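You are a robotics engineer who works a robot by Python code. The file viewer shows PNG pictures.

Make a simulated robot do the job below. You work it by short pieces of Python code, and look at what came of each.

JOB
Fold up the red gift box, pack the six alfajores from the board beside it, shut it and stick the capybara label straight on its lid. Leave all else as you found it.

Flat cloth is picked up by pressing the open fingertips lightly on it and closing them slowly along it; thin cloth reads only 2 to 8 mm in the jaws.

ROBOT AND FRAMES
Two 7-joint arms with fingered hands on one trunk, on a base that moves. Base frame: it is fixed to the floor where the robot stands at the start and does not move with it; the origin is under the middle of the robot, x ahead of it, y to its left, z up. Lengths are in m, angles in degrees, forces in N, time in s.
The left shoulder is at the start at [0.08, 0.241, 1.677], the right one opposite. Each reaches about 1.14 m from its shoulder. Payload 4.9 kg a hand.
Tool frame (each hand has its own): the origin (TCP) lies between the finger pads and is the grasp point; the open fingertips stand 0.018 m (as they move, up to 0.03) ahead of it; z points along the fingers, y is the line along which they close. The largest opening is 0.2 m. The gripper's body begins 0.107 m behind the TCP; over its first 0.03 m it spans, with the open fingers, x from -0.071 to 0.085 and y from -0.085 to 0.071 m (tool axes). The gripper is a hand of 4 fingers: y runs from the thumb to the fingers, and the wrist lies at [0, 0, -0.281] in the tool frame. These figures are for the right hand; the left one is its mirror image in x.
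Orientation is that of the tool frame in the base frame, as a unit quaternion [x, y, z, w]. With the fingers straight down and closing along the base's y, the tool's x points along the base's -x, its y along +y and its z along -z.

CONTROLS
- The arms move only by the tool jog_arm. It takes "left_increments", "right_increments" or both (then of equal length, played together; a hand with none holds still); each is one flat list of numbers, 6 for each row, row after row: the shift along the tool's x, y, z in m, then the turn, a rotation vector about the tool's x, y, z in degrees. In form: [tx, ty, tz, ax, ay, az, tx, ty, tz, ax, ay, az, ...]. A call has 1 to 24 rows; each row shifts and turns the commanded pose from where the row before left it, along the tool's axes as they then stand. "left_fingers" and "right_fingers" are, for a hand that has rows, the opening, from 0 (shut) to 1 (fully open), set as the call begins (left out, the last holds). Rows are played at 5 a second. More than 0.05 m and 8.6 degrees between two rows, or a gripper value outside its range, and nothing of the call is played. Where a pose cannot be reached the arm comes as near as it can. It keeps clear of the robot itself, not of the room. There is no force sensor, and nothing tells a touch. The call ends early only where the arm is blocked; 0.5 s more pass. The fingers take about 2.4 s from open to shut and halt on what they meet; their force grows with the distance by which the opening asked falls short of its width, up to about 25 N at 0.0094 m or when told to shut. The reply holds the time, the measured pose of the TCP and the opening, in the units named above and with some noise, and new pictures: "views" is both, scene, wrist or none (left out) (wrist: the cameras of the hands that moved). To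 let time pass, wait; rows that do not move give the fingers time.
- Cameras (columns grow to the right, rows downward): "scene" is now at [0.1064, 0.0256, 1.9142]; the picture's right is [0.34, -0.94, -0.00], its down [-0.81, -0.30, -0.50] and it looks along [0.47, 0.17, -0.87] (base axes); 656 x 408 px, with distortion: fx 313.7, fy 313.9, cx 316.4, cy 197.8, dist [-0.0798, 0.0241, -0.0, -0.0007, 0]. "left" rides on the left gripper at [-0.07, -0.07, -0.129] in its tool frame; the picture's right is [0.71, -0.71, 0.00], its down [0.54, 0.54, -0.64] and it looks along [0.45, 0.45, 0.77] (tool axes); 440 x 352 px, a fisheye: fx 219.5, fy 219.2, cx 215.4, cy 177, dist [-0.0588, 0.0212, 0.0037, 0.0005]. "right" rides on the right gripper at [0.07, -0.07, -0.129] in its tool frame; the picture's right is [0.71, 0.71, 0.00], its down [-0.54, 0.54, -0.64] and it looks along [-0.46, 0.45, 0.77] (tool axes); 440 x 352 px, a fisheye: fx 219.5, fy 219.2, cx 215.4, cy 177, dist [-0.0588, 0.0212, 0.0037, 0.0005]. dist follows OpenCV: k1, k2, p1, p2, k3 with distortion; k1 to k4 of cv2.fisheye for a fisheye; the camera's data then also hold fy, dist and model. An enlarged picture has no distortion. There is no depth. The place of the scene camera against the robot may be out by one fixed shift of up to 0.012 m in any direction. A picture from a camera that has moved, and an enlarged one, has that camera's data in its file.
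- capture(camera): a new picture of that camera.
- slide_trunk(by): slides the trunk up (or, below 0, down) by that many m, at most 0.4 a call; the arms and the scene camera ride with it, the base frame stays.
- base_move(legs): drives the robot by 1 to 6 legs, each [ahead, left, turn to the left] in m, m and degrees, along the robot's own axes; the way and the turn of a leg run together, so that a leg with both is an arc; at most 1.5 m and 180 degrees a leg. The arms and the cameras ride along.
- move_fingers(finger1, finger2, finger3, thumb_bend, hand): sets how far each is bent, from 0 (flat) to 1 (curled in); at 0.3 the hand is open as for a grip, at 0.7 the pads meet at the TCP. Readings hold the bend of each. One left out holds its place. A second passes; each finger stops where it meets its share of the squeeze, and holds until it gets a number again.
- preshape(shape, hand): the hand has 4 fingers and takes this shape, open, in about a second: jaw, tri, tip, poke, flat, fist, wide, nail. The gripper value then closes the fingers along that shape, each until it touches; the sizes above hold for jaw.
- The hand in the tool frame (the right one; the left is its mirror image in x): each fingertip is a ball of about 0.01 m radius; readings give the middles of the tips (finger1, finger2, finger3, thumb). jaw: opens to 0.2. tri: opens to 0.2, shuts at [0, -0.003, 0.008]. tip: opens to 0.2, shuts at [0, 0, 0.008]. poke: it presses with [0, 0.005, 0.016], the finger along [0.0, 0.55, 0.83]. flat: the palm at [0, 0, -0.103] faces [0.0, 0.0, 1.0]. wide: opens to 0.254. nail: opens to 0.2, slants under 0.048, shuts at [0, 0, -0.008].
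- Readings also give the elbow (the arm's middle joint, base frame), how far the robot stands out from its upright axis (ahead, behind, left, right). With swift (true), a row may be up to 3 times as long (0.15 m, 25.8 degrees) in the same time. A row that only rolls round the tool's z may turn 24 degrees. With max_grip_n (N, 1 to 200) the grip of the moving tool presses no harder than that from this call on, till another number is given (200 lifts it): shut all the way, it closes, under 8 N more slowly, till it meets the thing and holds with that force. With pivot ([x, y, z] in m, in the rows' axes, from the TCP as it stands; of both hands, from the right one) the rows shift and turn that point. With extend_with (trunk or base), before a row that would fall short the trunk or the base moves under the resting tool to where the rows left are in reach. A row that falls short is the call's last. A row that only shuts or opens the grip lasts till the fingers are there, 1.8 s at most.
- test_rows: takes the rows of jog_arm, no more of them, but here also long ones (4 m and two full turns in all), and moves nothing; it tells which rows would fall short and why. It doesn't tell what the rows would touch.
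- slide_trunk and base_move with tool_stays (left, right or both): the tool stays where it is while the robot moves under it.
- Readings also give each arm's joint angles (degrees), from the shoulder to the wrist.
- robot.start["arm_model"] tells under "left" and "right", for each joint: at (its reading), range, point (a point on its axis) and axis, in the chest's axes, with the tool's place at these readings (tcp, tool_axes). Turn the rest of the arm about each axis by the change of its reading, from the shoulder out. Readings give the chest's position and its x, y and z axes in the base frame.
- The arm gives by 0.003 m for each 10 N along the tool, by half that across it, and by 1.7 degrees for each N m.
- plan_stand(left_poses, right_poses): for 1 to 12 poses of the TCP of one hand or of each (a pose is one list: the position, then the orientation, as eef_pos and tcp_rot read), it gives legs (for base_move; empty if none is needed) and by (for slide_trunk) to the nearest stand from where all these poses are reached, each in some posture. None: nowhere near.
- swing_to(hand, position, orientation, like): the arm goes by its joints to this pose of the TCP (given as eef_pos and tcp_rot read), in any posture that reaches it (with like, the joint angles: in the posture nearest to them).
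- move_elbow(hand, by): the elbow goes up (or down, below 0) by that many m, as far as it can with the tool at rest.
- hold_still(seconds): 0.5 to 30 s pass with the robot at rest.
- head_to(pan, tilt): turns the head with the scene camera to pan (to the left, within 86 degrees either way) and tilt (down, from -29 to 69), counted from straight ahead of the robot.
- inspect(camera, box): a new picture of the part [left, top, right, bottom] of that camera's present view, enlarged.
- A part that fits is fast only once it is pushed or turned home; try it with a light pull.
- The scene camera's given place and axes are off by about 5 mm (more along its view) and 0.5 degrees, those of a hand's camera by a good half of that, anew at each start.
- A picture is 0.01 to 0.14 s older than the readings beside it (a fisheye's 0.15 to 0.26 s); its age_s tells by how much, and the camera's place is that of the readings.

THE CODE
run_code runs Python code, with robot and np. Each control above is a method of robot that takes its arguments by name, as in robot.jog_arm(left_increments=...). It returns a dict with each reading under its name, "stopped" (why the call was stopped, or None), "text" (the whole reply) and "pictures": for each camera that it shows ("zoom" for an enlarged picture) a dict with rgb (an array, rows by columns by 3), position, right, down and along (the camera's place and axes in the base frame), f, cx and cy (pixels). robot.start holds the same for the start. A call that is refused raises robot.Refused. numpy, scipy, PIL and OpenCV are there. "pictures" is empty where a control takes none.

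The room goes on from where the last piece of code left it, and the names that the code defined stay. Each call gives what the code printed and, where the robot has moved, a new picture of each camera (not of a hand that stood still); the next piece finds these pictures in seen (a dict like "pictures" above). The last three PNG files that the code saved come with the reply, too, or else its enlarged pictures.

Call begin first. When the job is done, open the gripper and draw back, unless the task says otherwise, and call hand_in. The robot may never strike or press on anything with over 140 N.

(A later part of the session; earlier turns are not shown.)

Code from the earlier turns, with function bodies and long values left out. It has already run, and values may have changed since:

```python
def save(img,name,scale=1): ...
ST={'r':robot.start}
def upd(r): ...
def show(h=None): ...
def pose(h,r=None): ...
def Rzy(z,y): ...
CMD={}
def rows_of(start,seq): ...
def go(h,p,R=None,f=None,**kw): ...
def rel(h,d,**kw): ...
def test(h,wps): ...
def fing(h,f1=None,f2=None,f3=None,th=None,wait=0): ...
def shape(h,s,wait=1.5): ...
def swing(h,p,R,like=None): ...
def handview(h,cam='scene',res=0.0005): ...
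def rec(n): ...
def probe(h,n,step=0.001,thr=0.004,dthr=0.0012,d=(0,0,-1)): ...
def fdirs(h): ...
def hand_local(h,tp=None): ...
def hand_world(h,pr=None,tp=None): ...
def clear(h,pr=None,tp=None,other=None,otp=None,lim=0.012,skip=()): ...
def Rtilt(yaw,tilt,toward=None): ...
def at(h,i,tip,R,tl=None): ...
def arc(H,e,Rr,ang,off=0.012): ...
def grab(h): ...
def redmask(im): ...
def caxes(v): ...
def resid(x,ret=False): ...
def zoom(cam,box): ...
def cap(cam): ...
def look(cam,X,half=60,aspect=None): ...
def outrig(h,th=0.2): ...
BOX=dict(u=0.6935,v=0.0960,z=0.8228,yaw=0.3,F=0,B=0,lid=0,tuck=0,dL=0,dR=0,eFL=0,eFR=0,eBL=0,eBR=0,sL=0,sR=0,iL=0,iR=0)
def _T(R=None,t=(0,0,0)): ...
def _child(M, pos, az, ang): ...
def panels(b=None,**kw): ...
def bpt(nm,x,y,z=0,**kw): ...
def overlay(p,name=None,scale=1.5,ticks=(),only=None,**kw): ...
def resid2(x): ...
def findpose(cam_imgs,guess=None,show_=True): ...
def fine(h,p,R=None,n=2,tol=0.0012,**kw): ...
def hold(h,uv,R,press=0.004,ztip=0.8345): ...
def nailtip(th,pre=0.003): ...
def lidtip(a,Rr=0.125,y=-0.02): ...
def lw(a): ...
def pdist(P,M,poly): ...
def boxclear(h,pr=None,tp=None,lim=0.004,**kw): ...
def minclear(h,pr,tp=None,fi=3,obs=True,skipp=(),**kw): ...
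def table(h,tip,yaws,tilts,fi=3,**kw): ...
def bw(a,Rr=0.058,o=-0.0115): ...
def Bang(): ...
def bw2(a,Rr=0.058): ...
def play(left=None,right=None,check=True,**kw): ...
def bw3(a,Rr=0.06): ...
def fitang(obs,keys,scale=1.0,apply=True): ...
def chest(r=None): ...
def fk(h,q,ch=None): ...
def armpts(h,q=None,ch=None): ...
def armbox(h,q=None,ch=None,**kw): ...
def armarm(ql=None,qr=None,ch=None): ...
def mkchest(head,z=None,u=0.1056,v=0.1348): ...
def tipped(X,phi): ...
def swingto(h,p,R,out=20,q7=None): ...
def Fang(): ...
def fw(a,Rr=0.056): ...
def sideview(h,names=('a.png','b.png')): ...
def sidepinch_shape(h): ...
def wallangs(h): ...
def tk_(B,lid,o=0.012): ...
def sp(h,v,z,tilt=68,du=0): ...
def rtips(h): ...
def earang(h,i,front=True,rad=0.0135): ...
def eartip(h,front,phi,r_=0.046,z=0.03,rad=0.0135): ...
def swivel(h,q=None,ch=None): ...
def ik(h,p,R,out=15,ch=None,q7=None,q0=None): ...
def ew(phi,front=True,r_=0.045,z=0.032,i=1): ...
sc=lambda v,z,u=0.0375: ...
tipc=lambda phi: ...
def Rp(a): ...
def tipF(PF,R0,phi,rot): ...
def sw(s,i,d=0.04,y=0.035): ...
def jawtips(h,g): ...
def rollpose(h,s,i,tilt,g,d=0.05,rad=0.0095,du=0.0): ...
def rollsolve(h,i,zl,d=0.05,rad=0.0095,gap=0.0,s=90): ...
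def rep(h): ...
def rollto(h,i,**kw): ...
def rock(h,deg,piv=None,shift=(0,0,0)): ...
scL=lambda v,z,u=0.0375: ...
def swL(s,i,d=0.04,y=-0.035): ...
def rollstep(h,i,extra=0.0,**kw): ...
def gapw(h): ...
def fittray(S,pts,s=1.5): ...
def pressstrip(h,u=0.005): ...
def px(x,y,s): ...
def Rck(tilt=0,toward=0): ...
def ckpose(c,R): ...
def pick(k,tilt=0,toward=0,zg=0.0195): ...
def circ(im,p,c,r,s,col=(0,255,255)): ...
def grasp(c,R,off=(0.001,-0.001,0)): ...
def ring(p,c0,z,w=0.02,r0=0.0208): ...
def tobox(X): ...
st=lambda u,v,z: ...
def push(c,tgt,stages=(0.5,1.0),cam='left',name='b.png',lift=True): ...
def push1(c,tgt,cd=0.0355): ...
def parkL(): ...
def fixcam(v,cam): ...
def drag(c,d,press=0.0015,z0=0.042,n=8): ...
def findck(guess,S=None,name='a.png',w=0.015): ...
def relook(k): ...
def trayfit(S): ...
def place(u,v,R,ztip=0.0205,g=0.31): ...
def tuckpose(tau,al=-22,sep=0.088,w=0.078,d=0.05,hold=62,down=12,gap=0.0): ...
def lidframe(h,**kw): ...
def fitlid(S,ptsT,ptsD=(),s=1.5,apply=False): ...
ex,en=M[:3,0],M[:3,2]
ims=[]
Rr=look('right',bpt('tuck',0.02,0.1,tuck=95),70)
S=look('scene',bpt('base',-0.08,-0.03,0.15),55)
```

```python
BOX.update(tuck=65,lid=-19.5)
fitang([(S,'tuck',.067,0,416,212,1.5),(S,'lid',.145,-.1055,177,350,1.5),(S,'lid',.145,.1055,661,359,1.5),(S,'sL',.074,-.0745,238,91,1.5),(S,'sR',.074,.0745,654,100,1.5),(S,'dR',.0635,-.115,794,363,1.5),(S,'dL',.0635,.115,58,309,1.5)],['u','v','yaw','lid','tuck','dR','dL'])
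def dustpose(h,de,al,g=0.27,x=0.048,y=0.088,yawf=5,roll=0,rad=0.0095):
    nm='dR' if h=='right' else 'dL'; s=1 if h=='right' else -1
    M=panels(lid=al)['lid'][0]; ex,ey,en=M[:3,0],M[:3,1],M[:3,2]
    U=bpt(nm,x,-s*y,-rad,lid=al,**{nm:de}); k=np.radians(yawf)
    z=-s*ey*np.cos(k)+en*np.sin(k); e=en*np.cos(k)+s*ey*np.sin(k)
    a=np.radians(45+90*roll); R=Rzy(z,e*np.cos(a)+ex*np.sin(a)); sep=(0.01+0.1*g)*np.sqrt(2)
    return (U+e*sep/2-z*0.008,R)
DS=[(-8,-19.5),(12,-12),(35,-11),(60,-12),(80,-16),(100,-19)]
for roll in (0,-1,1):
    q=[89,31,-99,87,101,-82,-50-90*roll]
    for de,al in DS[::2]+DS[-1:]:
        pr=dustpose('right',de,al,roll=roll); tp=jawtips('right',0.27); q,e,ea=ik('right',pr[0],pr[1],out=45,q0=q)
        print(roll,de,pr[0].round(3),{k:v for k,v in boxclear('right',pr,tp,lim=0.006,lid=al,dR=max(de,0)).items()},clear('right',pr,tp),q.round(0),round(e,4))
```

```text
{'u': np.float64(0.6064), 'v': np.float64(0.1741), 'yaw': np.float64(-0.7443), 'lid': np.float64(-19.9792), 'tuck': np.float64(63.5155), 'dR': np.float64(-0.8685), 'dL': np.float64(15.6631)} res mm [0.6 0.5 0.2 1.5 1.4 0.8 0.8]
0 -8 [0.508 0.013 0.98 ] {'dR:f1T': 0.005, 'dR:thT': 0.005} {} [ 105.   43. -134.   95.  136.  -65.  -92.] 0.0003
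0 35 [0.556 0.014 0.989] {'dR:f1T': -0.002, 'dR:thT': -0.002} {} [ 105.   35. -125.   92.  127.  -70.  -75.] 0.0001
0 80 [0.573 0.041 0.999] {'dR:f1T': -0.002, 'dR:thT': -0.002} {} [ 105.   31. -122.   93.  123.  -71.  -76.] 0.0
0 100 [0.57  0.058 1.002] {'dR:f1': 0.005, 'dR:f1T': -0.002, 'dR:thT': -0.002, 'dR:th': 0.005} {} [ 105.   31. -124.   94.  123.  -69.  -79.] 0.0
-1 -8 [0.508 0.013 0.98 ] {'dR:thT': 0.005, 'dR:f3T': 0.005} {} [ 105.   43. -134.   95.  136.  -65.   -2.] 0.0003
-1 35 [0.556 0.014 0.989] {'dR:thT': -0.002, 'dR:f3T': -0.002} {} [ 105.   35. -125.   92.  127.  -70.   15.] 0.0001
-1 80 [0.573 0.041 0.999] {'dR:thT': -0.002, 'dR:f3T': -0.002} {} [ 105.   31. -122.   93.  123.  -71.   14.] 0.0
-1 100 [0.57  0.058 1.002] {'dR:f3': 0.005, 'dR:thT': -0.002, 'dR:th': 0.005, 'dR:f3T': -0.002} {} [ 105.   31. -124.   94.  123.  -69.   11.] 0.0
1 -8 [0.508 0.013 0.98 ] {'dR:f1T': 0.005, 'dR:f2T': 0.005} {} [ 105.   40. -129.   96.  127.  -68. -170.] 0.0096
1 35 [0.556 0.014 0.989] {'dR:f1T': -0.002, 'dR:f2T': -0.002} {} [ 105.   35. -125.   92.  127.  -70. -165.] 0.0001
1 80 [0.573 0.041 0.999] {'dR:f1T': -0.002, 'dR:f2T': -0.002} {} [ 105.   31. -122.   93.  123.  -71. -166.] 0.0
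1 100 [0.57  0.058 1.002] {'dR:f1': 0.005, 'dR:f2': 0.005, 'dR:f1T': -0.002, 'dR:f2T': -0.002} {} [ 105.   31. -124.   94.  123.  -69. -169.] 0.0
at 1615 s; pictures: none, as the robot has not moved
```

```python
rel('right',[0.02,-0.04,0],dl=0.02,quiet=True)
shape('right','jaw',0.5)
go('right',CMD['right'][0]+[0,0,-0.002],f=0.27,grip=200,quiet=True); upd(robot.hold_still(seconds=2.0))
dp=lambda h,de,**kw: dustpose(h,de,float(np.interp(de,*np.array(DS).T)),yawf=0,**kw)
p0=dp('right',-10)
w=[(p0[0]+[0,-0.06,0.0],p0[1]),p0]
test('right',w+[dp('right',d) for d in (12,35,60,80,100)])
play(right=w,dl=0.015,da=6)
play(right=[dp('right',d) for d in (0,6,12,20,28,35,45,55)],dl=0.005,tol=0.012)
print(lidframe('right',lid=-12),ST['r']['right_bend'])
S=look('scene',bpt('base',-0.06,-0.06,0.15),50); overlay(S,'a.png',1.5,only=['lid','tuck','dR'],lid=-12,dR=55)
overlay(cap('right'),'b.png',2,only=['lid','tuck','dR'],lid=-12,dR=55)
```

```text
every row is in reach
right fingertips at the last pose, as now bent (base frame): [[0.544, -0.006, 1.019], [0.591, -0.013, 1.036], [0.607, -0.015, 0.989], [0.56, -0.008, 0.969]]
right at [0.5068 0.0174 0.9823] err [-0.0003  0.0012  0.0027] 0.5 deg
right at [0.5688 0.0253 0.9947] err [-0.0004 -0.0004  0.0019] 0.2 deg
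[[-0.0289, 0.1412, 0.0345], [-0.0285, 0.1413, 0.0869], [-0.0809, 0.1413, 0.0856], [-0.0809, 0.1418, 0.0344]] [0.59, 0.59, 0.59, 0.59]
at 1627 s; pictures: scene, right, a.png, b.png
```

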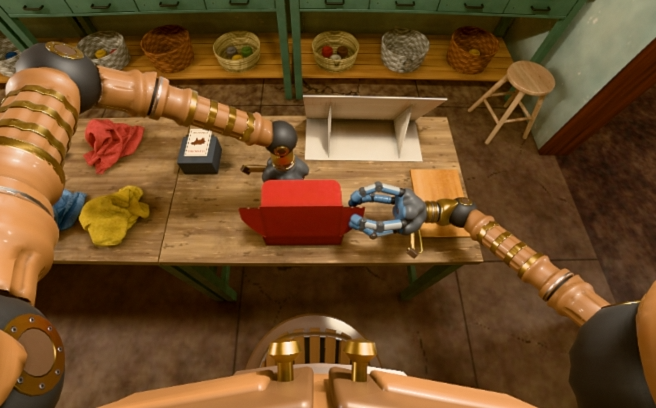

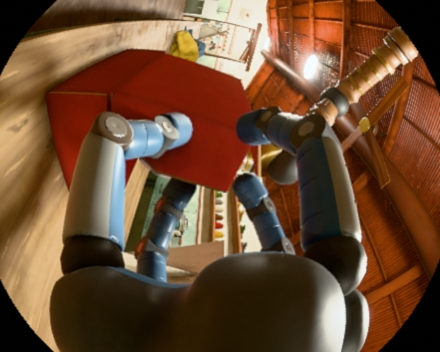

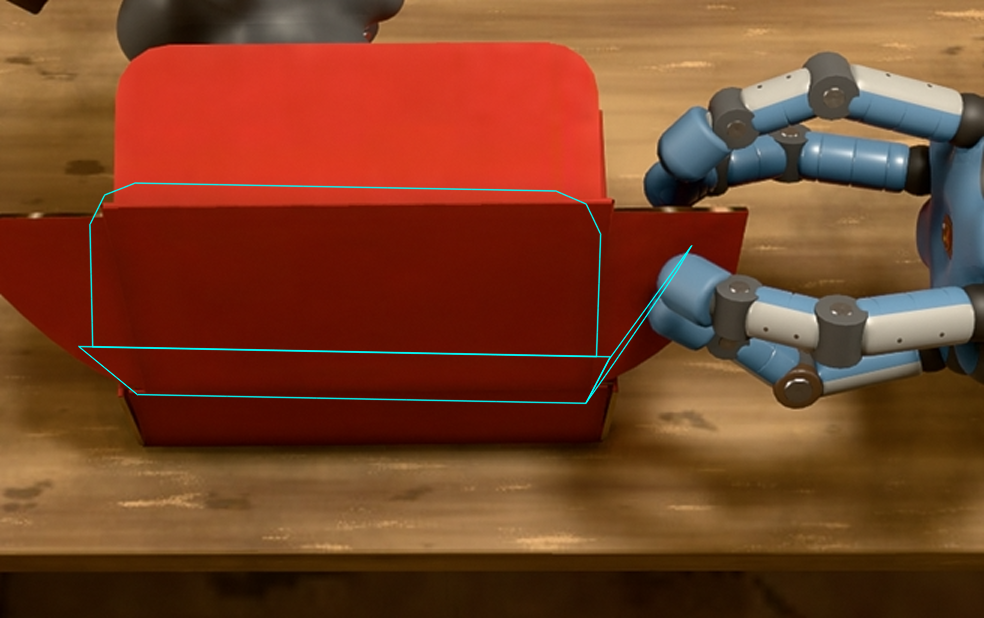

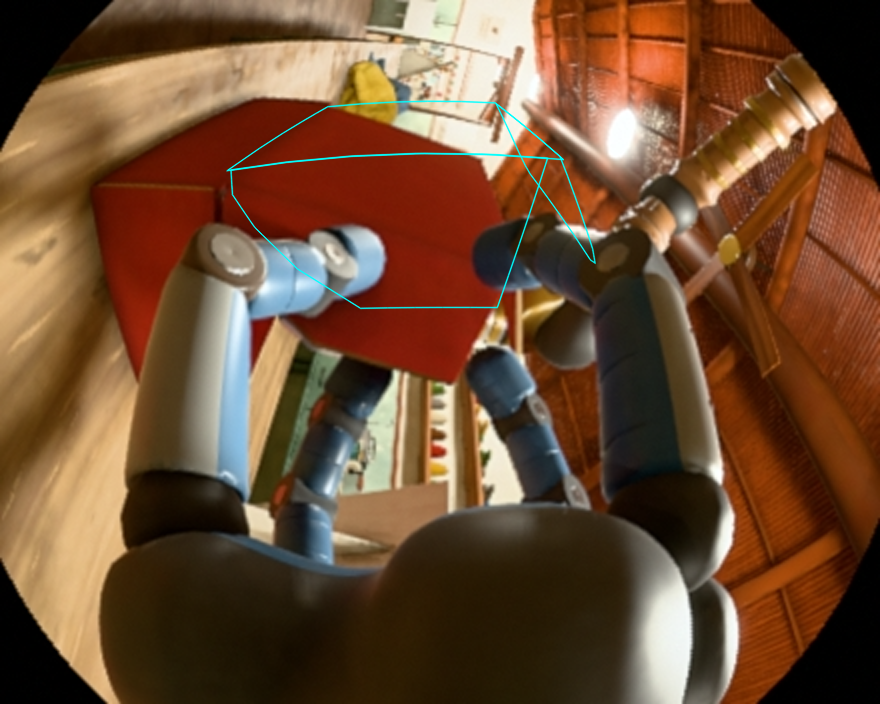

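```python
fitang([(S,'tuck',.067,0,357,43,1.5),(S,'lid',.145,-.1055,103,204,1.5),(S,'lid',.145,.1055,613,199,1.5),(S,'dR',.0635,-.115,748,209,1.5)],['lid','tuck','dR','yaw'],apply=False)
play(right=[dp('right',d) for d in (45,35,20,6,-10)],dl=0.008,tol=0.012)
rel('right',[0,-0.06,0],dl=0.02,quiet=True)
S=look('scene',bpt('base',-0.06,0,0.12),55); overlay(S,'a.png',1.5,only=['lid','tuck','dR','dL','F','sR'])
```

```text
{'lid': np.float64(14.4148), 'tuck': np.float64(34.7867), 'dR': np.float64(14.646), 'yaw': np.float64(1.6023)} res mm [2.6 1.8 1.4 1.2]
right at [0.5071 0.0179 0.9811] err [-0.      0.0016  0.0015] 0.6 deg
at 1631 s; pictures: scene, right, a.png
```

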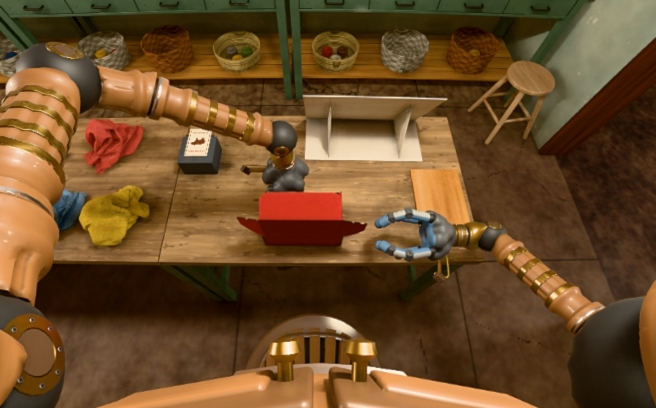

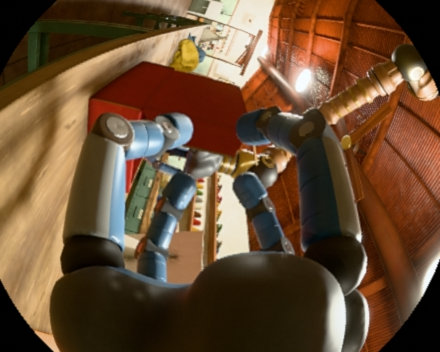

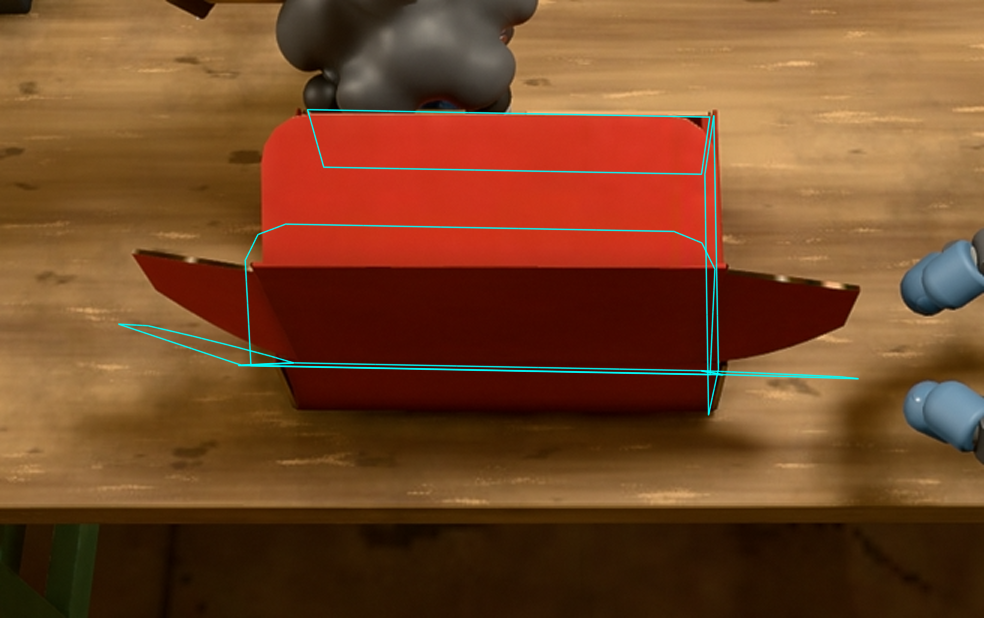

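```python
BOX['lid']=-1
fitang([(S,'lid',.145,-.1055,252,265,1.5),(S,'lid',.145,.1055,727,267,1.5),(S,'sL',.074,-.0745,299,110,1.5),(S,'sR',.074,.0745,715,111,1.5),(S,'dR',.0635,-.115,859,289,1.5),(S,'dL',.0635,.115,135,252,1.5),(S,'B',0,.1125,718,410,1.5)],['u','v','yaw','lid','dR','dL'])
def dust1(h,de,al,g=0.27,x=0.052,y=0.058,rad=0.0095,down=0):
    nm='dR' if h=='right' else 'dL'; s=1 if h=='right' else -1
    M=panels(lid=0)['lid'][0]; ex,ey,en=M[:3,0],M[:3,1],M[:3,2]
    U=bpt(nm,x,-s*y,-rad,lid=al,**{nm:de}); k=np.radians(down)
    R=Rzy(-s*ey*np.cos(k)-ex*np.sin(k),en)
    return (U-R.apply([0,-(0.01+0.1*g),0.008]),R)
DS=[(-10,-1),(0,0),(15,3),(35,6),(60,3),(90,-1),(120,-1)]
d1=lambda h,de,**kw: dust1(h,de,float(np.interp(de,*np.array(DS).T)),down=10,**kw)
for de in (-10,15,35,60,90,105):
    pr=d1('right',de); print(de,pr[0].round(3),boxclear('right',pr,lim=0.006,lid=float(np.interp(de,*np.array(DS).T)),dR=max(de,0)),clear('right',pr))
p0=d1('right',-10); w=[(p0[0]+[0,-0.06,0.0],p0[1]),p0]
test('right',w+[d1('right',d) for d in (15,35,60,90,105)])
overlay(cap('right'),'b.png',2,only=['lid','tuck','dR'])
```

```text
{'u': np.float64(0.6067), 'v': np.float64(0.1723), 'yaw': np.float64(0.4518), 'lid': np.float64(-1.8107), 'dR': np.float64(0.204), 'dL': np.float64(16.7899)} res mm [0.6 1.2 2.1 0.8 1.6 0.1 4.3]
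-10 [0.55  0.009 0.953] {} {}
15 [0.577 0.006 0.953] {'dR:thT': -0.002} {}
35 [0.597 0.011 0.951] {'dR:f1': 0.005, 'dR:thT': -0.002} {}
60 [0.612 0.025 0.952] {'dR:thT': -0.002} {}
90 [0.62  0.05  0.955] {'dR:thT': -0.002} {}
105 [0.621 0.063 0.955] {'dR:thT': -0.001, 'dR:th': 0.005, 'sR:f3': 0.003, 'tR:f3': 0.003} {}
every row is in reach
right fingertips at the last pose, as now bent (base frame): [[0.625, -0.008, 0.992], [0.661, -0.019, 0.956], [0.624, -0.021, 0.92], [0.588, -0.009, 0.955]]
at 1631 s; pictures: scene, b.png
```

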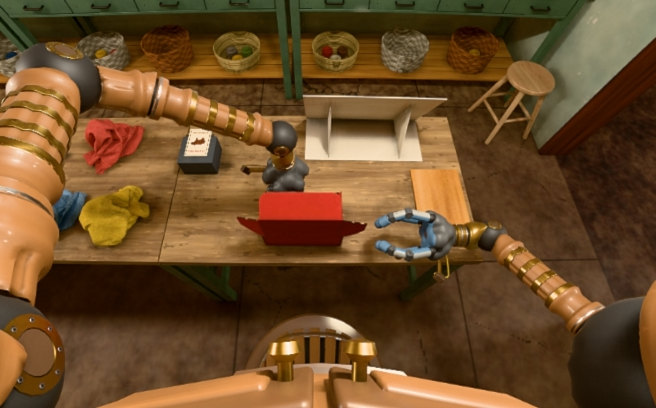

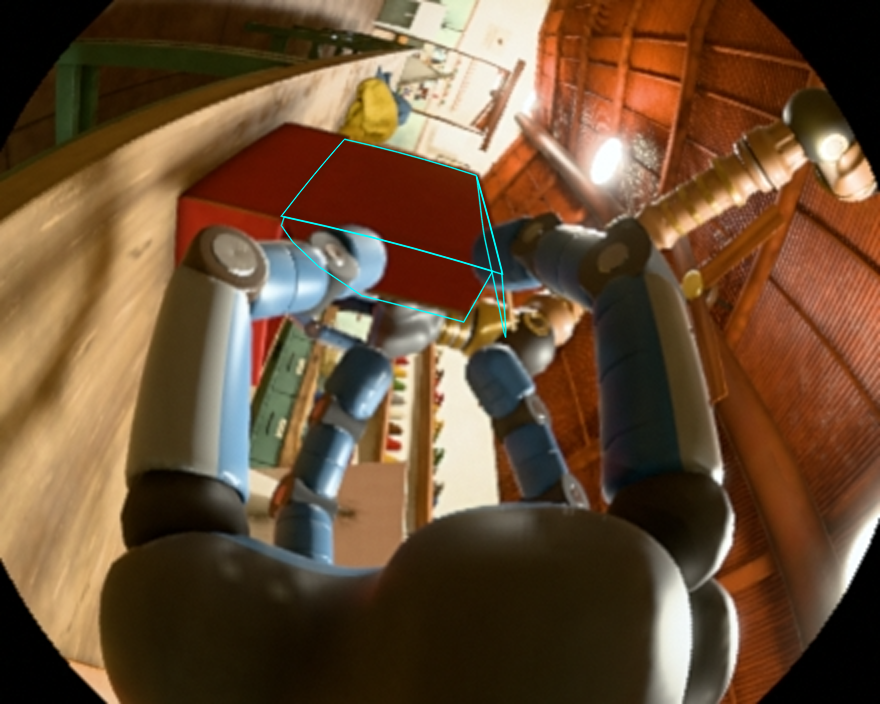

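```python
show()
S=cap('scene'); overlay(S,'s.png',scale=2)
for k,(M,poly) in panels().items(): print(k,M[:3,3].round(4),M[:3,:3].T.round(2).tolist(),np.round(poly,4).tolist())
```

```text
(h, wps)
left p [0.6805 0.219  0.8759] z [ 0.008 -0.003 -1.   ] y [-0.705 -0.709 -0.004] gap 0.0065 bend [0.69, 0.69, 0.7, 0.69] q [26.0, 79.5, -129.0, 97.5, 70.4, -53.6, -52.8]
right p [ 0.5071 -0.0432  0.9847] z [ 0.022  1.    -0.006] y [ 0.422 -0.003  0.907] gap 0.0547 bend [0.59, 0.59, 0.59, 0.59] q [100.1, 48.3, -130.0, 92.2, 140.0, -70.6, -93.8]
base [0.6067 0.1723 0.821 ] [[1.0, 0.01, 0.0], [-0.01, 1.0, 0.0], [0.0, 0.0, 1.0]] [[-0.0745, -0.1145], [0.0745, -0.1145], [0.0745, 0.1145], [-0.0745, 0.1145]]
F [0.6812 0.1729 0.821 ] [[0.01, 0.0, 1.0], [-0.01, 1.0, 0.0], [-1.0, -0.01, 0.01]] [[0.0, -0.1125], [0.071, -0.1125], [0.071, 0.1125], [0.0, 0.1125]]
B [0.5322 0.1717 0.821 ] [[-0.01, -0.0, 1.0], [0.01, -1.0, 0.0], [1.0, 0.01, 0.01]] [[0.0, -0.1125], [0.073, -0.1125], [0.073, 0.1125], [0.0, 0.1125]]
eFL [0.6803 0.2854 0.821 ] [[-1.0, -0.01, 0.01], [-0.01, -0.0, -1.0], [0.01, -1.0, -0.0]] [[0.0, -0.002], [0.066, -0.002], [0.069, -0.005], [0.069, -0.054], [0.045, -0.066], [0.0, -0.069]]
eFR [0.6821 0.0604 0.821 ] [[-1.0, -0.01, 0.01], [0.01, 0.0, 1.0], [-0.01, 1.0, -0.0]] [[0.0, 0.002], [0.066, 0.002], [0.069, 0.005], [0.069, 0.054], [0.045, 0.066], [0.0, 0.069]]
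eBL [0.5313 0.2842 0.821 ] [[1.0, 0.01, 0.01], [-0.01, -0.0, 1.0], [0.01, -1.0, -0.0]] [[0.0, 0.002], [0.066, 0.002], [0.069, 0.005], [0.069, 0.054], [0.045, 0.066], [0.0, 0.069]]
eBR [0.5331 0.0592 0.821 ] [[1.0, 0.01, 0.01], [0.01, 0.0, -1.0], [-0.01, 1.0, -0.0]] [[0.0, -0.002], [0.066, -0.002], [0.069, -0.005], [0.069, -0.054], [0.045, -0.066], [0.0, -0.069]]
lid [0.5315 0.1717 0.894 ] [[-0.04, -0.0, 1.0], [0.01, -1.0, 0.0], [1.0, 0.01, 0.04]] [[0.0, -0.1055], [0.145, -0.1055], [0.145, 0.1055], [0.0, 0.1055]]
tuck [0.5257 0.1717 1.0389] [[0.88, 0.01, 0.48], [0.01, -1.0, 0.0], [0.48, 0.0, -0.88]] [[0.0, -0.1], [0.05, -0.1], [0.062, -0.094], [0.067, -0.082], [0.067, 0.082], [0.062, 0.094], [0.05, 0.1], [0.0, 0.1]]
dL [0.5307 0.2772 0.894 ] [[0.28, 0.96, 0.01], [-0.04, -0.0, 1.0], [0.96, -0.28, 0.04]] [[0.0, 0.002], [0.012, 0.004], [0.028, 0.016], [0.047, 0.036], [0.0635, 0.062], [0.0635, 0.115], [0.0, 0.138]]
dR [0.5324 0.0662 0.894 ] [[0.01, -1.0, 0.0], [0.04, 0.0, -1.0], [1.0, 0.01, 0.04]] [[0.0, -0.002], [0.012, -0.004], [0.028, -0.016], [0.047, -0.036], [0.0635, -0.062], [0.0635, -0.115], [0.0, -0.138]]
sL [0.6058 0.2868 0.821 ] [[-0.0, 0.0, 1.0], [-1.0, -0.01, 0.0], [0.01, -1.0, 0.0]] [[0.0, -0.0745], [0.074, -0.0745], [0.074, 0.0745], [0.0, 0.0745]]
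tL [0.6058 0.2868 0.895 ] [[0.01, -1.0, 0.0], [-1.0, -0.01, 0.0], [0.0, -0.0, -1.0]] [[0.0, -0.071], [0.006, -0.071], [0.006, 0.071], [0.0, 0.071]]
iL [0.6058 0.2808 0.895 ] [[0.0, -0.0, -1.0], [-1.0, -0.01, 0.0], [-0.01, 1.0, -0.0]] [[0.0, -0.071], [0.073, -0.068], [0.073, 0.068], [0.0, 0.071]]
sR [0.6076 0.0578 0.821 ] [[0.0, -0.0, 1.0], [1.0, 0.01, 0.0], [-0.01, 1.0, 0.0]] [[0.0, -0.0745], [0.074, -0.0745], [0.074, 0.0745], [0.0, 0.0745]]
tR [0.6076 0.0578 0.895 ] [[-0.01, 1.0, 0.0], [1.0, 0.01, 0.0], [-0.0, 0.0, -1.0]] [[0.0, -0.071], [0.006, -0.071], [0.006, 0.071], [0.0, 0.071]]
iR [0.6075 0.0638 0.895 ] [[-0.0, 0.0, -1.0], [1.0, 0.01, 0.0], [0.01, -1.0, -0.0]] [[0.0, -0.071], [0.073, -0.068], [0.073, 0.068], [0.0, 0.071]]
at 1631 s; pictures: s.png
```

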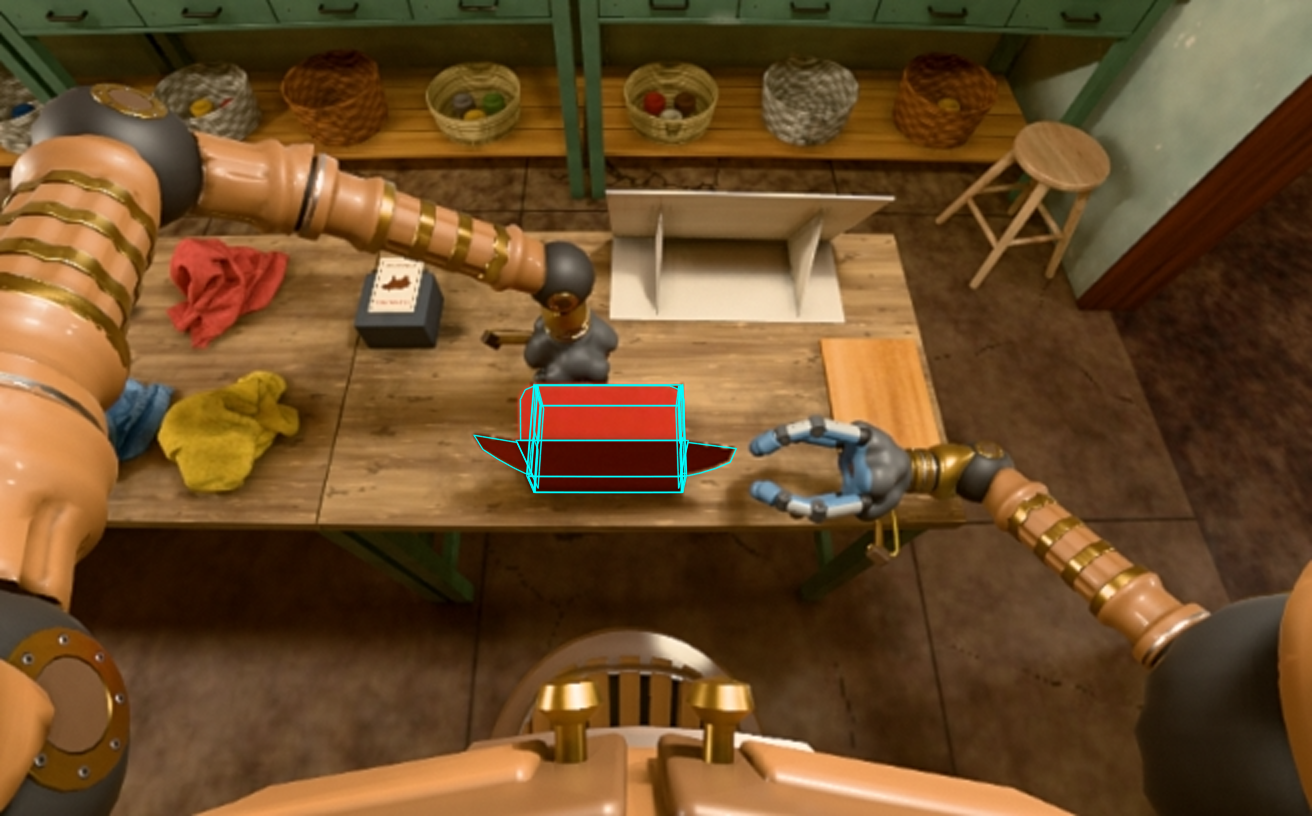

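```python
play(right=w); print(lidframe('right'))
for de in (0,10,20,30):
    go('right',*d1('right',de),quiet=True)
rep('right')
Z=look('scene',[0.56,0.1,0.95],55); overlay(Z,'z.png',scale=1.5,only=['lid','dR','tuck','dL','base'],dR=30,lid=5)
Rr=cap('right'); overlay(Rr,'r.png',scale=2,only=['lid','dR','tuck','base','sR'],dR=30,lid=5)
```

```text
right at [0.5485 0.0104 0.9545] err [-0.0014  0.0015  0.0013] 0.4 deg
[[-0.0502, 0.1473, 0.0195], [-0.0878, 0.1542, 0.0556], [-0.122, 0.1597, 0.0167], [-0.0852, 0.1538, -0.0184]]
right tips [[-0.0157, -0.15, 0.1664], [0.0219, -0.1569, 0.1304], [-0.0155, -0.1625, 0.0946], [-0.0528, -0.1554, 0.1287]] bend [0.59, 0.59, 0.59, 0.59] errL [ 0.0021 -0.0009  0.0008] errR [-0.     -0.001   0.0004]
at 1637 s; pictures: scene, right, z.png, r.png
```

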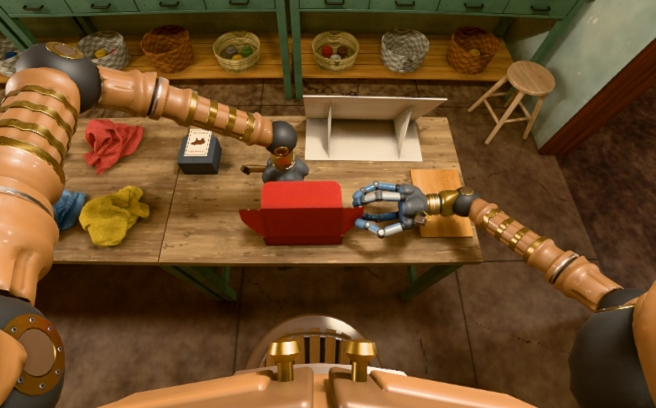

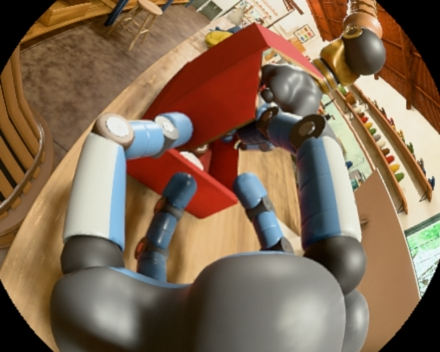

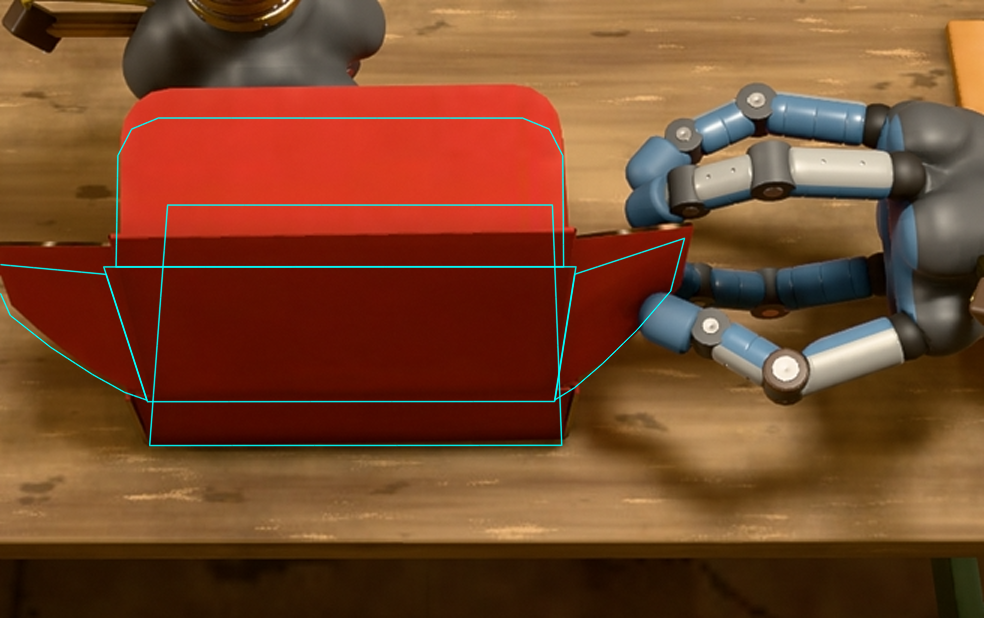

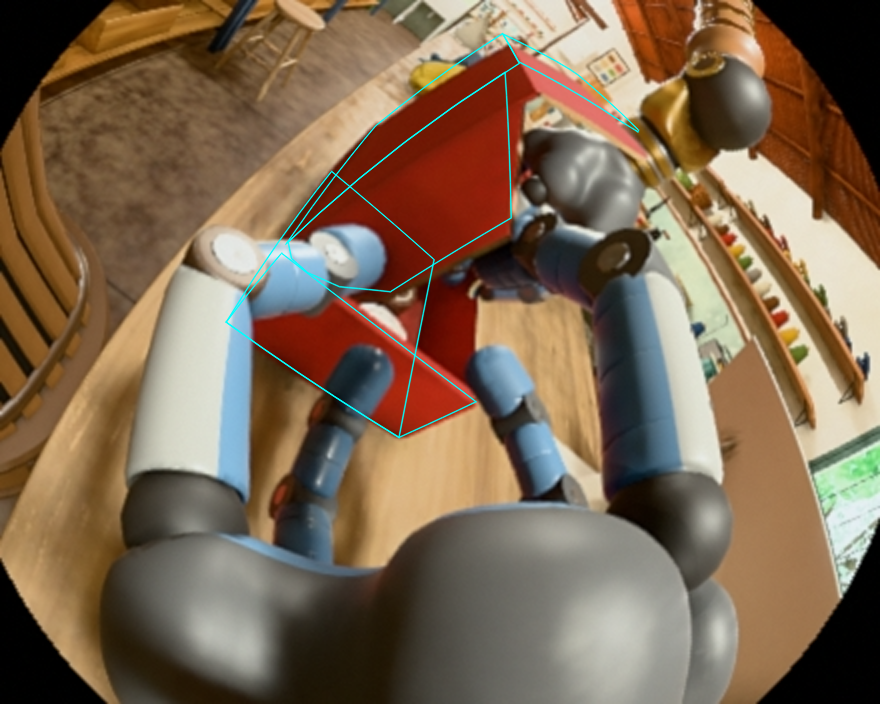

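```python
fitang([(Z,'lid',.145,.1055,575,229,1.5),(Z,'lid',.145,-.1055,110,235,1.5),(Z,'dR',.0635,-.115,691,224,1.5),(Z,'tuck',.067,0,340,86,1.5)],['lid','dR','tuck','yaw'],apply=False)
print(boxclear('left',lid=14,tuck=63,lim=0.02))
print(lidframe('right',lid=13))
```

```text
{'lid': np.float64(12.2919), 'dR': np.float64(22.1898), 'tuck': np.float64(57.4665), 'yaw': np.float64(1.4422)} res mm [0.3 0.5 0.4 0.3]
{'F:f1': 0.007, 'F:f2': 0.006, 'F:f3': 0.001, 'F:f1T': 0.0, 'F:thT': -0.007, 'F:f2T': -0.001, 'F:th': -0.0, 'F:f3T': -0.006, 'tuck:wrist': 0.014, 'tuck:palm': 0.011, 'tL:f1': 0.019, 'iL:f1': 0.019}
[[-0.041, 0.15, 0.0378], [-0.068, 0.1569, 0.0823], [-0.111, 0.1625, 0.0536], [-0.0857, 0.1554, 0.0098]]
at 1637 s; pictures: none, as the robot has not moved
```

```python
for de in (40,50,60):
    go('right',*d1('right',de),quiet=True)
rep('right')
Z=look('scene',[0.56,0.1,0.95],55); overlay(Z,'z.png',scale=1.5,only=['lid','dR','tuck','dL','base'],dR=55,lid=12)
```

```text
right tips [[0.0053, -0.1338, 0.1675], [0.0426, -0.1403, 0.1313], [0.0052, -0.1459, 0.0956], [-0.0321, -0.1389, 0.1298]] bend [0.59, 0.59, 0.59, 0.59] errL [ 0.0018 -0.0008  0.0009] errR [ 0.0005 -0.0001  0.0015]
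at 1639 s; pictures: scene, right, z.png
```

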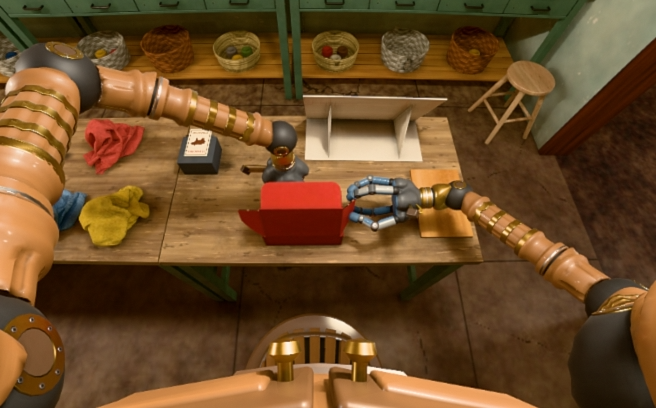

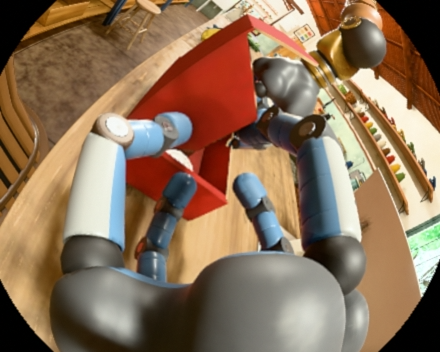

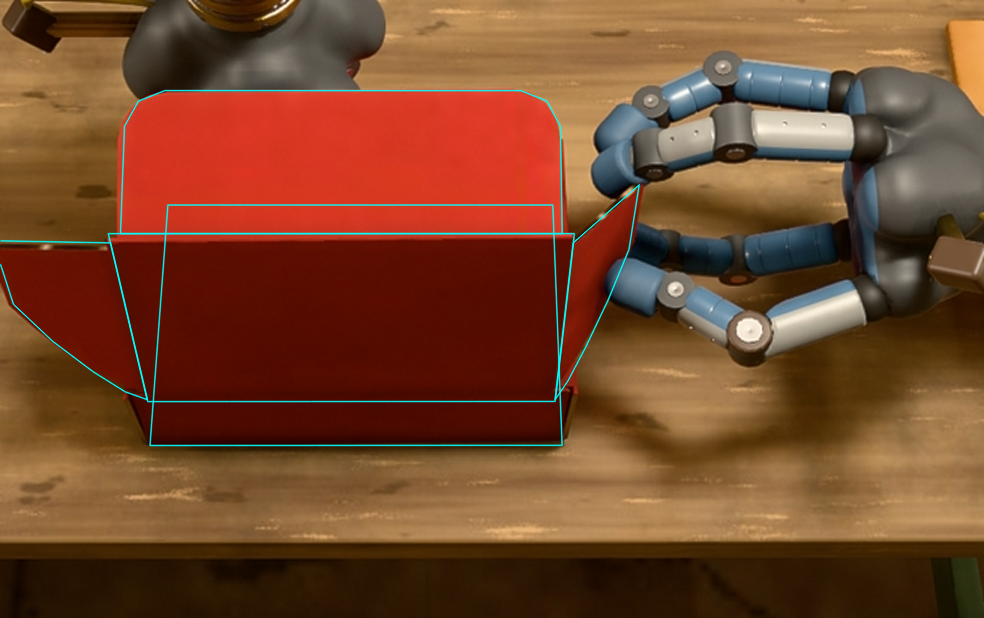

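```python
for de,al in ((70,5),(80,6),(90,6)):
    pr=dust1('right',de,al,down=10); print(boxclear('right',pr,lim=0.004,lid=10,dR=de),clear('right',pr))
    go('right',*pr,quiet=True)
rep('right')
Z=look('scene',[0.56,0.1,0.95],55); overlay(Z,'z.png',scale=1.5,only=['lid','dR','tuck','dL','base'],dR=90,lid=10)
```

```text
{'dR:f1': -0.0, 'dR:f1T': -0.001, 'dR:thT': -0.001} {}
{'dR:f1': 0.002, 'dR:f1T': 0.001, 'dR:thT': -0.002} {}
{'dR:f1T': 0.003, 'dR:thT': -0.002} {}
right tips [[0.018, -0.1094, 0.1646], [0.0559, -0.1168, 0.1286], [0.0185, -0.1225, 0.0929], [-0.0172, -0.1163, 0.1281]] bend [0.59, 0.59, 0.59, 0.59] errL [ 0.0013 -0.0009  0.0008] errR [-0.0008 -0.0013  0.0022]
at 1641 s; pictures: scene, right, z.png
```

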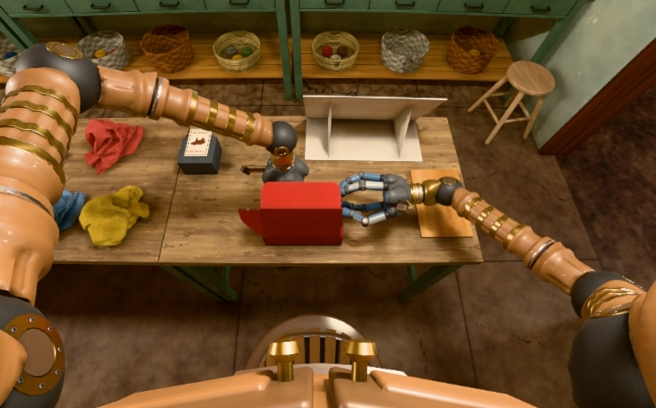

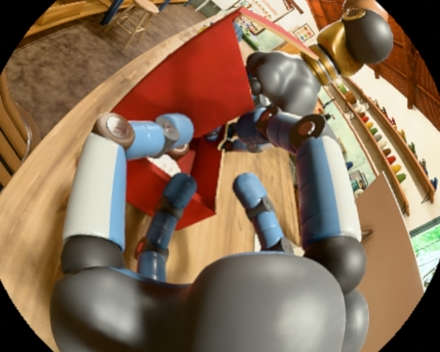

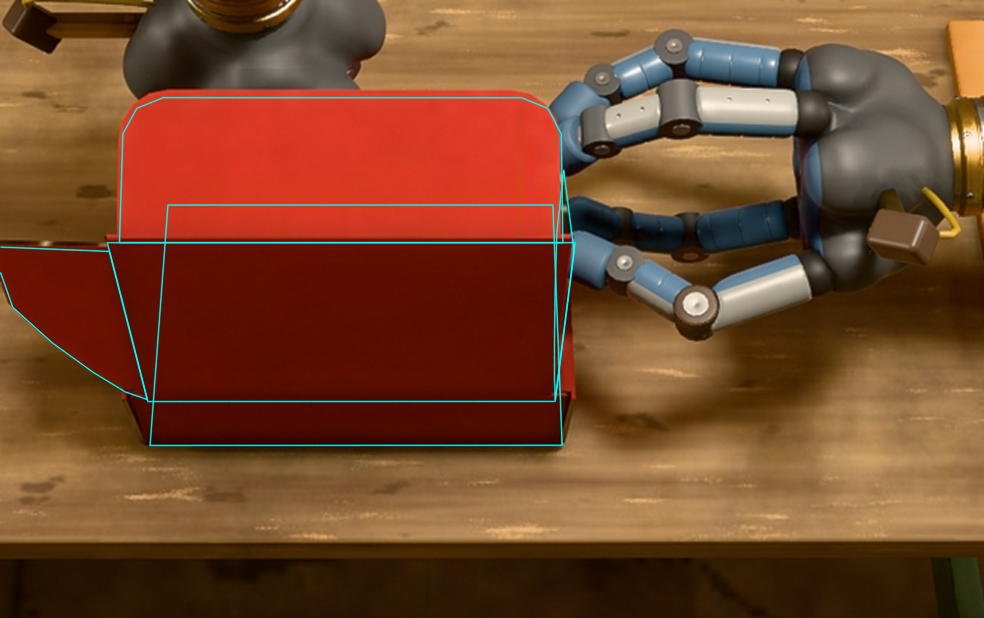

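```python
fitang([(Z,'lid',.145,.1055,574,234,1.5),(Z,'lid',.145,-.1055,107,235,1.5),(Z,'base',-.0745,-.1145,563,445,1.5),(Z,'base',-.0745,.1145,145,445,1.5)],['lid','u','v','yaw'],apply=False)
Rr=cap('right'); overlay(Rr,'r.png',scale=2.5,only=['lid','dR','tuck','base','sR'],dR=90,lid=11.5,ticks=[('dR','dR',(0.0635,-0.115),range(70,120,10))])
```

```text
{'lid': np.float64(11.7513), 'u': np.float64(0.6065), 'v': np.float64(0.1729), 'yaw': np.float64(0.4766)} res mm [0.6 0.3 1.3 2. ]
at 1641 s; pictures: r.png
```

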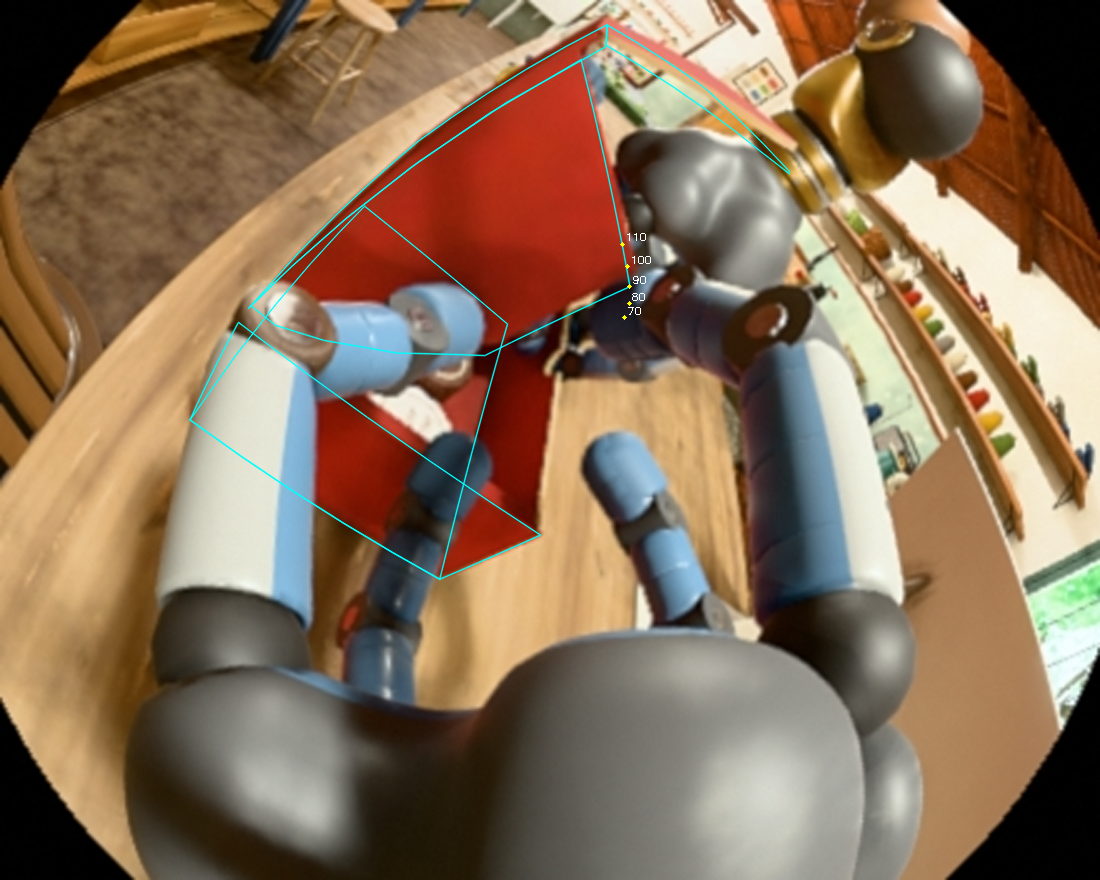

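```python
BOX['lid']=11.5
p0=CMD['right'][0].copy()
pr=(p0+[0,0.0115,0],CMD['right'][1]); print(boxclear('right',pr,lim=0.006,dR=103),clear('right',pr))
go('right',*pr,quiet=True); upd(robot.hold_still(seconds=0.6)); rep('right')
Rr=cap('right'); a=overlay(Rr,None,scale=2,only=['lid','dR','tuck','base','sR'],dR=103,ticks=[('dR','dR',(0.0635,-0.115),range(70,130,10))])
play(right=[(p0,None),(p0+[0,-0.04,0],None)],quiet=True); upd(robot.hold_still(seconds=1))
Rr=cap('right'); b=overlay(Rr,None,scale=2,only=['lid','dR','tuck','base','sR'],dR=68,ticks=[('dR','dR',(0.0635,-0.115),range(50,100,10))])
save(np.hstack([a,b]),'r.png')
Z=look('scene',[0.56,0.1,0.95],55); overlay(Z,'z.png',scale=1.5,only=['lid','dR','tuck','dL','base'],dR=68)
```

```text
{'dR:f1': 0.006, 'dR:f1T': 0.003, 'dR:thT': -0.003, 'dR:th': 0.004, 'sR:f3': -0.001, 'sR:f3T': 0.001, 'tR:f3': -0.001, 'tR:f3T': 0.001, 'iR:f3': 0.003, 'iR:f3T': 0.003} {}
right tips [[0.0182, -0.0973, 0.1652], [0.056, -0.1048, 0.1293], [0.0187, -0.1104, 0.0935], [-0.0185, -0.1045, 0.1292]] bend [0.59, 0.59, 0.59, 0.59] errL [ 0.0013 -0.001   0.0008] errR [-0.0008 -0.0007  0.0028]
at 1644 s; pictures: scene, right, r.png, z.png
```

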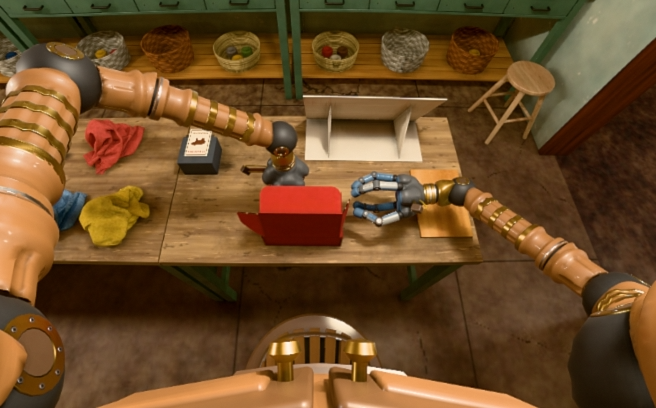

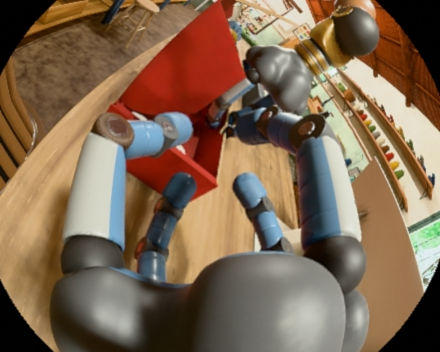

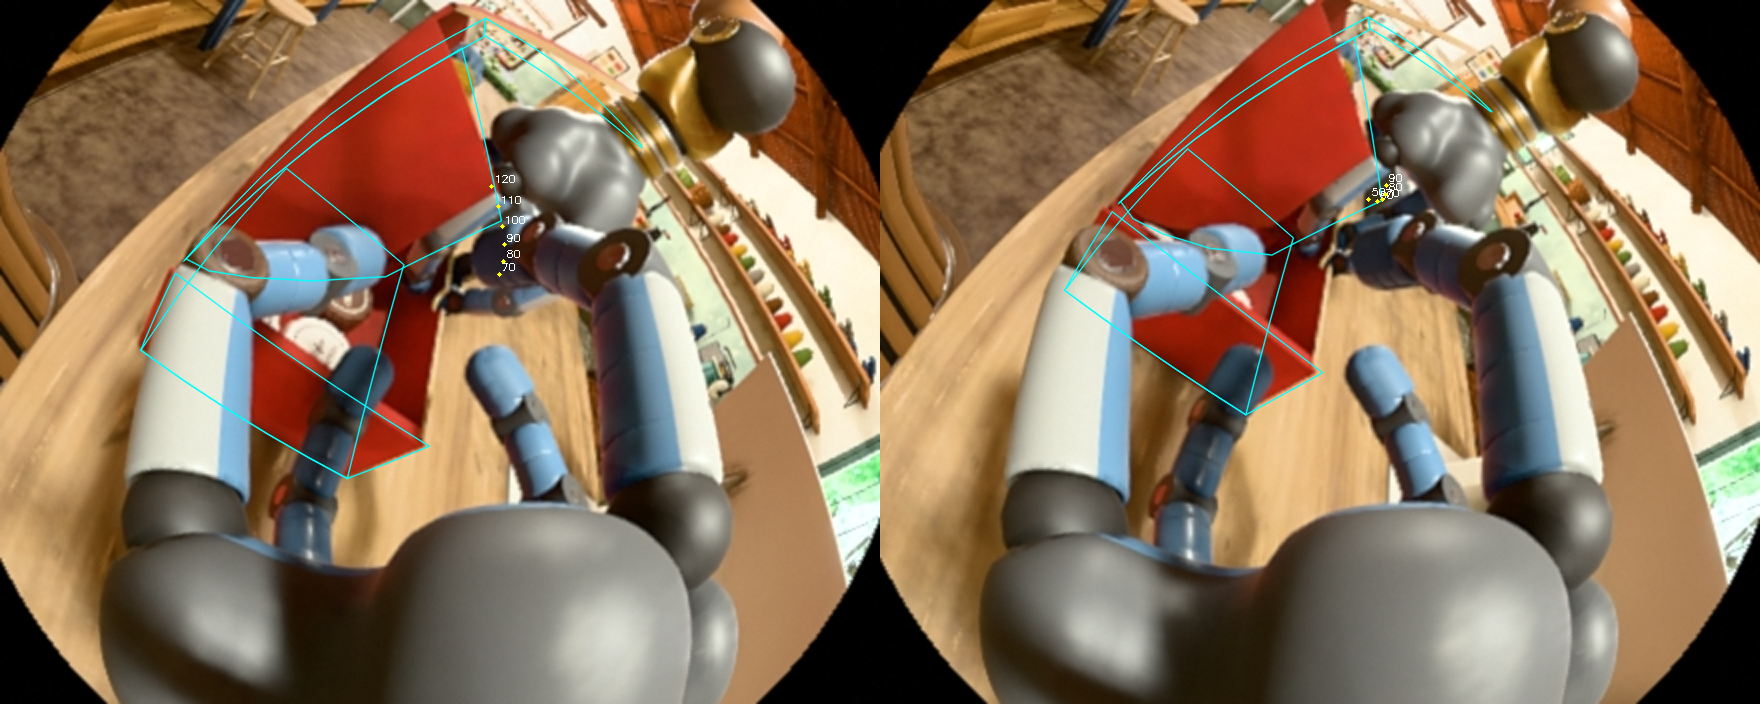

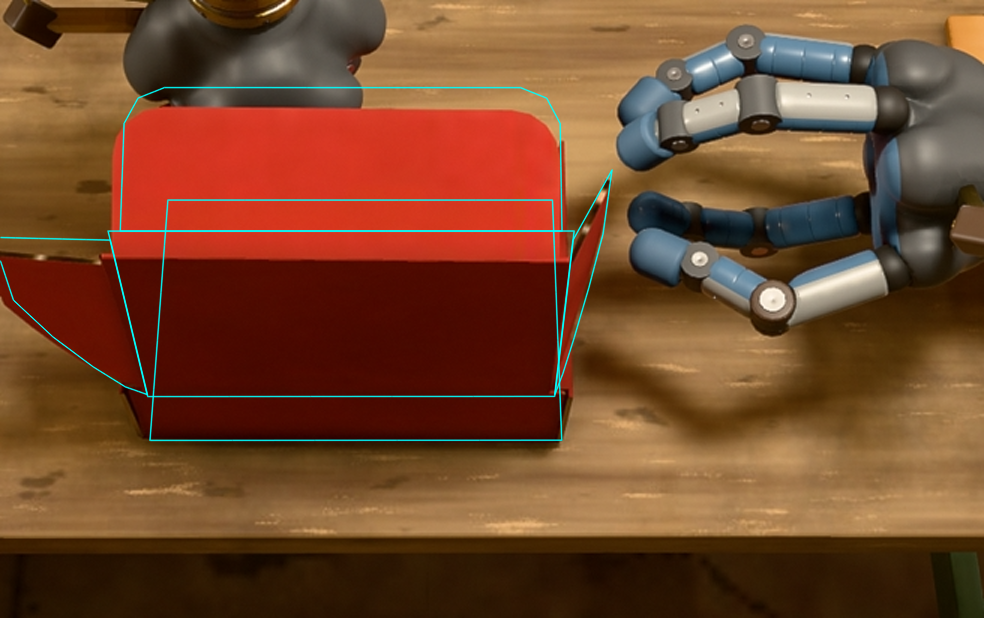

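```python
fitang([(Z,'lid',.145,.1055,569,262,1.5),(Z,'lid',.145,-.1055,102,255,1.5),(Z,'base',-.0745,-.1145,561,443,1.5),(Z,'base',-.0745,.1145,143,437,1.5),(Z,'dR',.0635,-.115,607,190,1.5),(Z,'tuck',.067,0,338,108,1.5)],['lid','u','v','yaw','dR','tuck'],apply=True)
Rr=cap('right'); overlay(Rr,'r.png',scale=2,only=['lid','dR','tuck','base','sR'])
overlay(Z,'z.png',scale=1.5,only=['lid','dR','tuck','dL','base'])
```

```text
{'lid': np.float64(5.7771), 'u': np.float64(0.606), 'v': np.float64(0.1731), 'yaw': np.float64(-0.6885), 'dR': np.float64(69.9956), 'tuck': np.float64(56.0312)} res mm [1.  0.9 2.2 1.5 1.8 0.5]
at 1644 s; pictures: r.png, z.png
```

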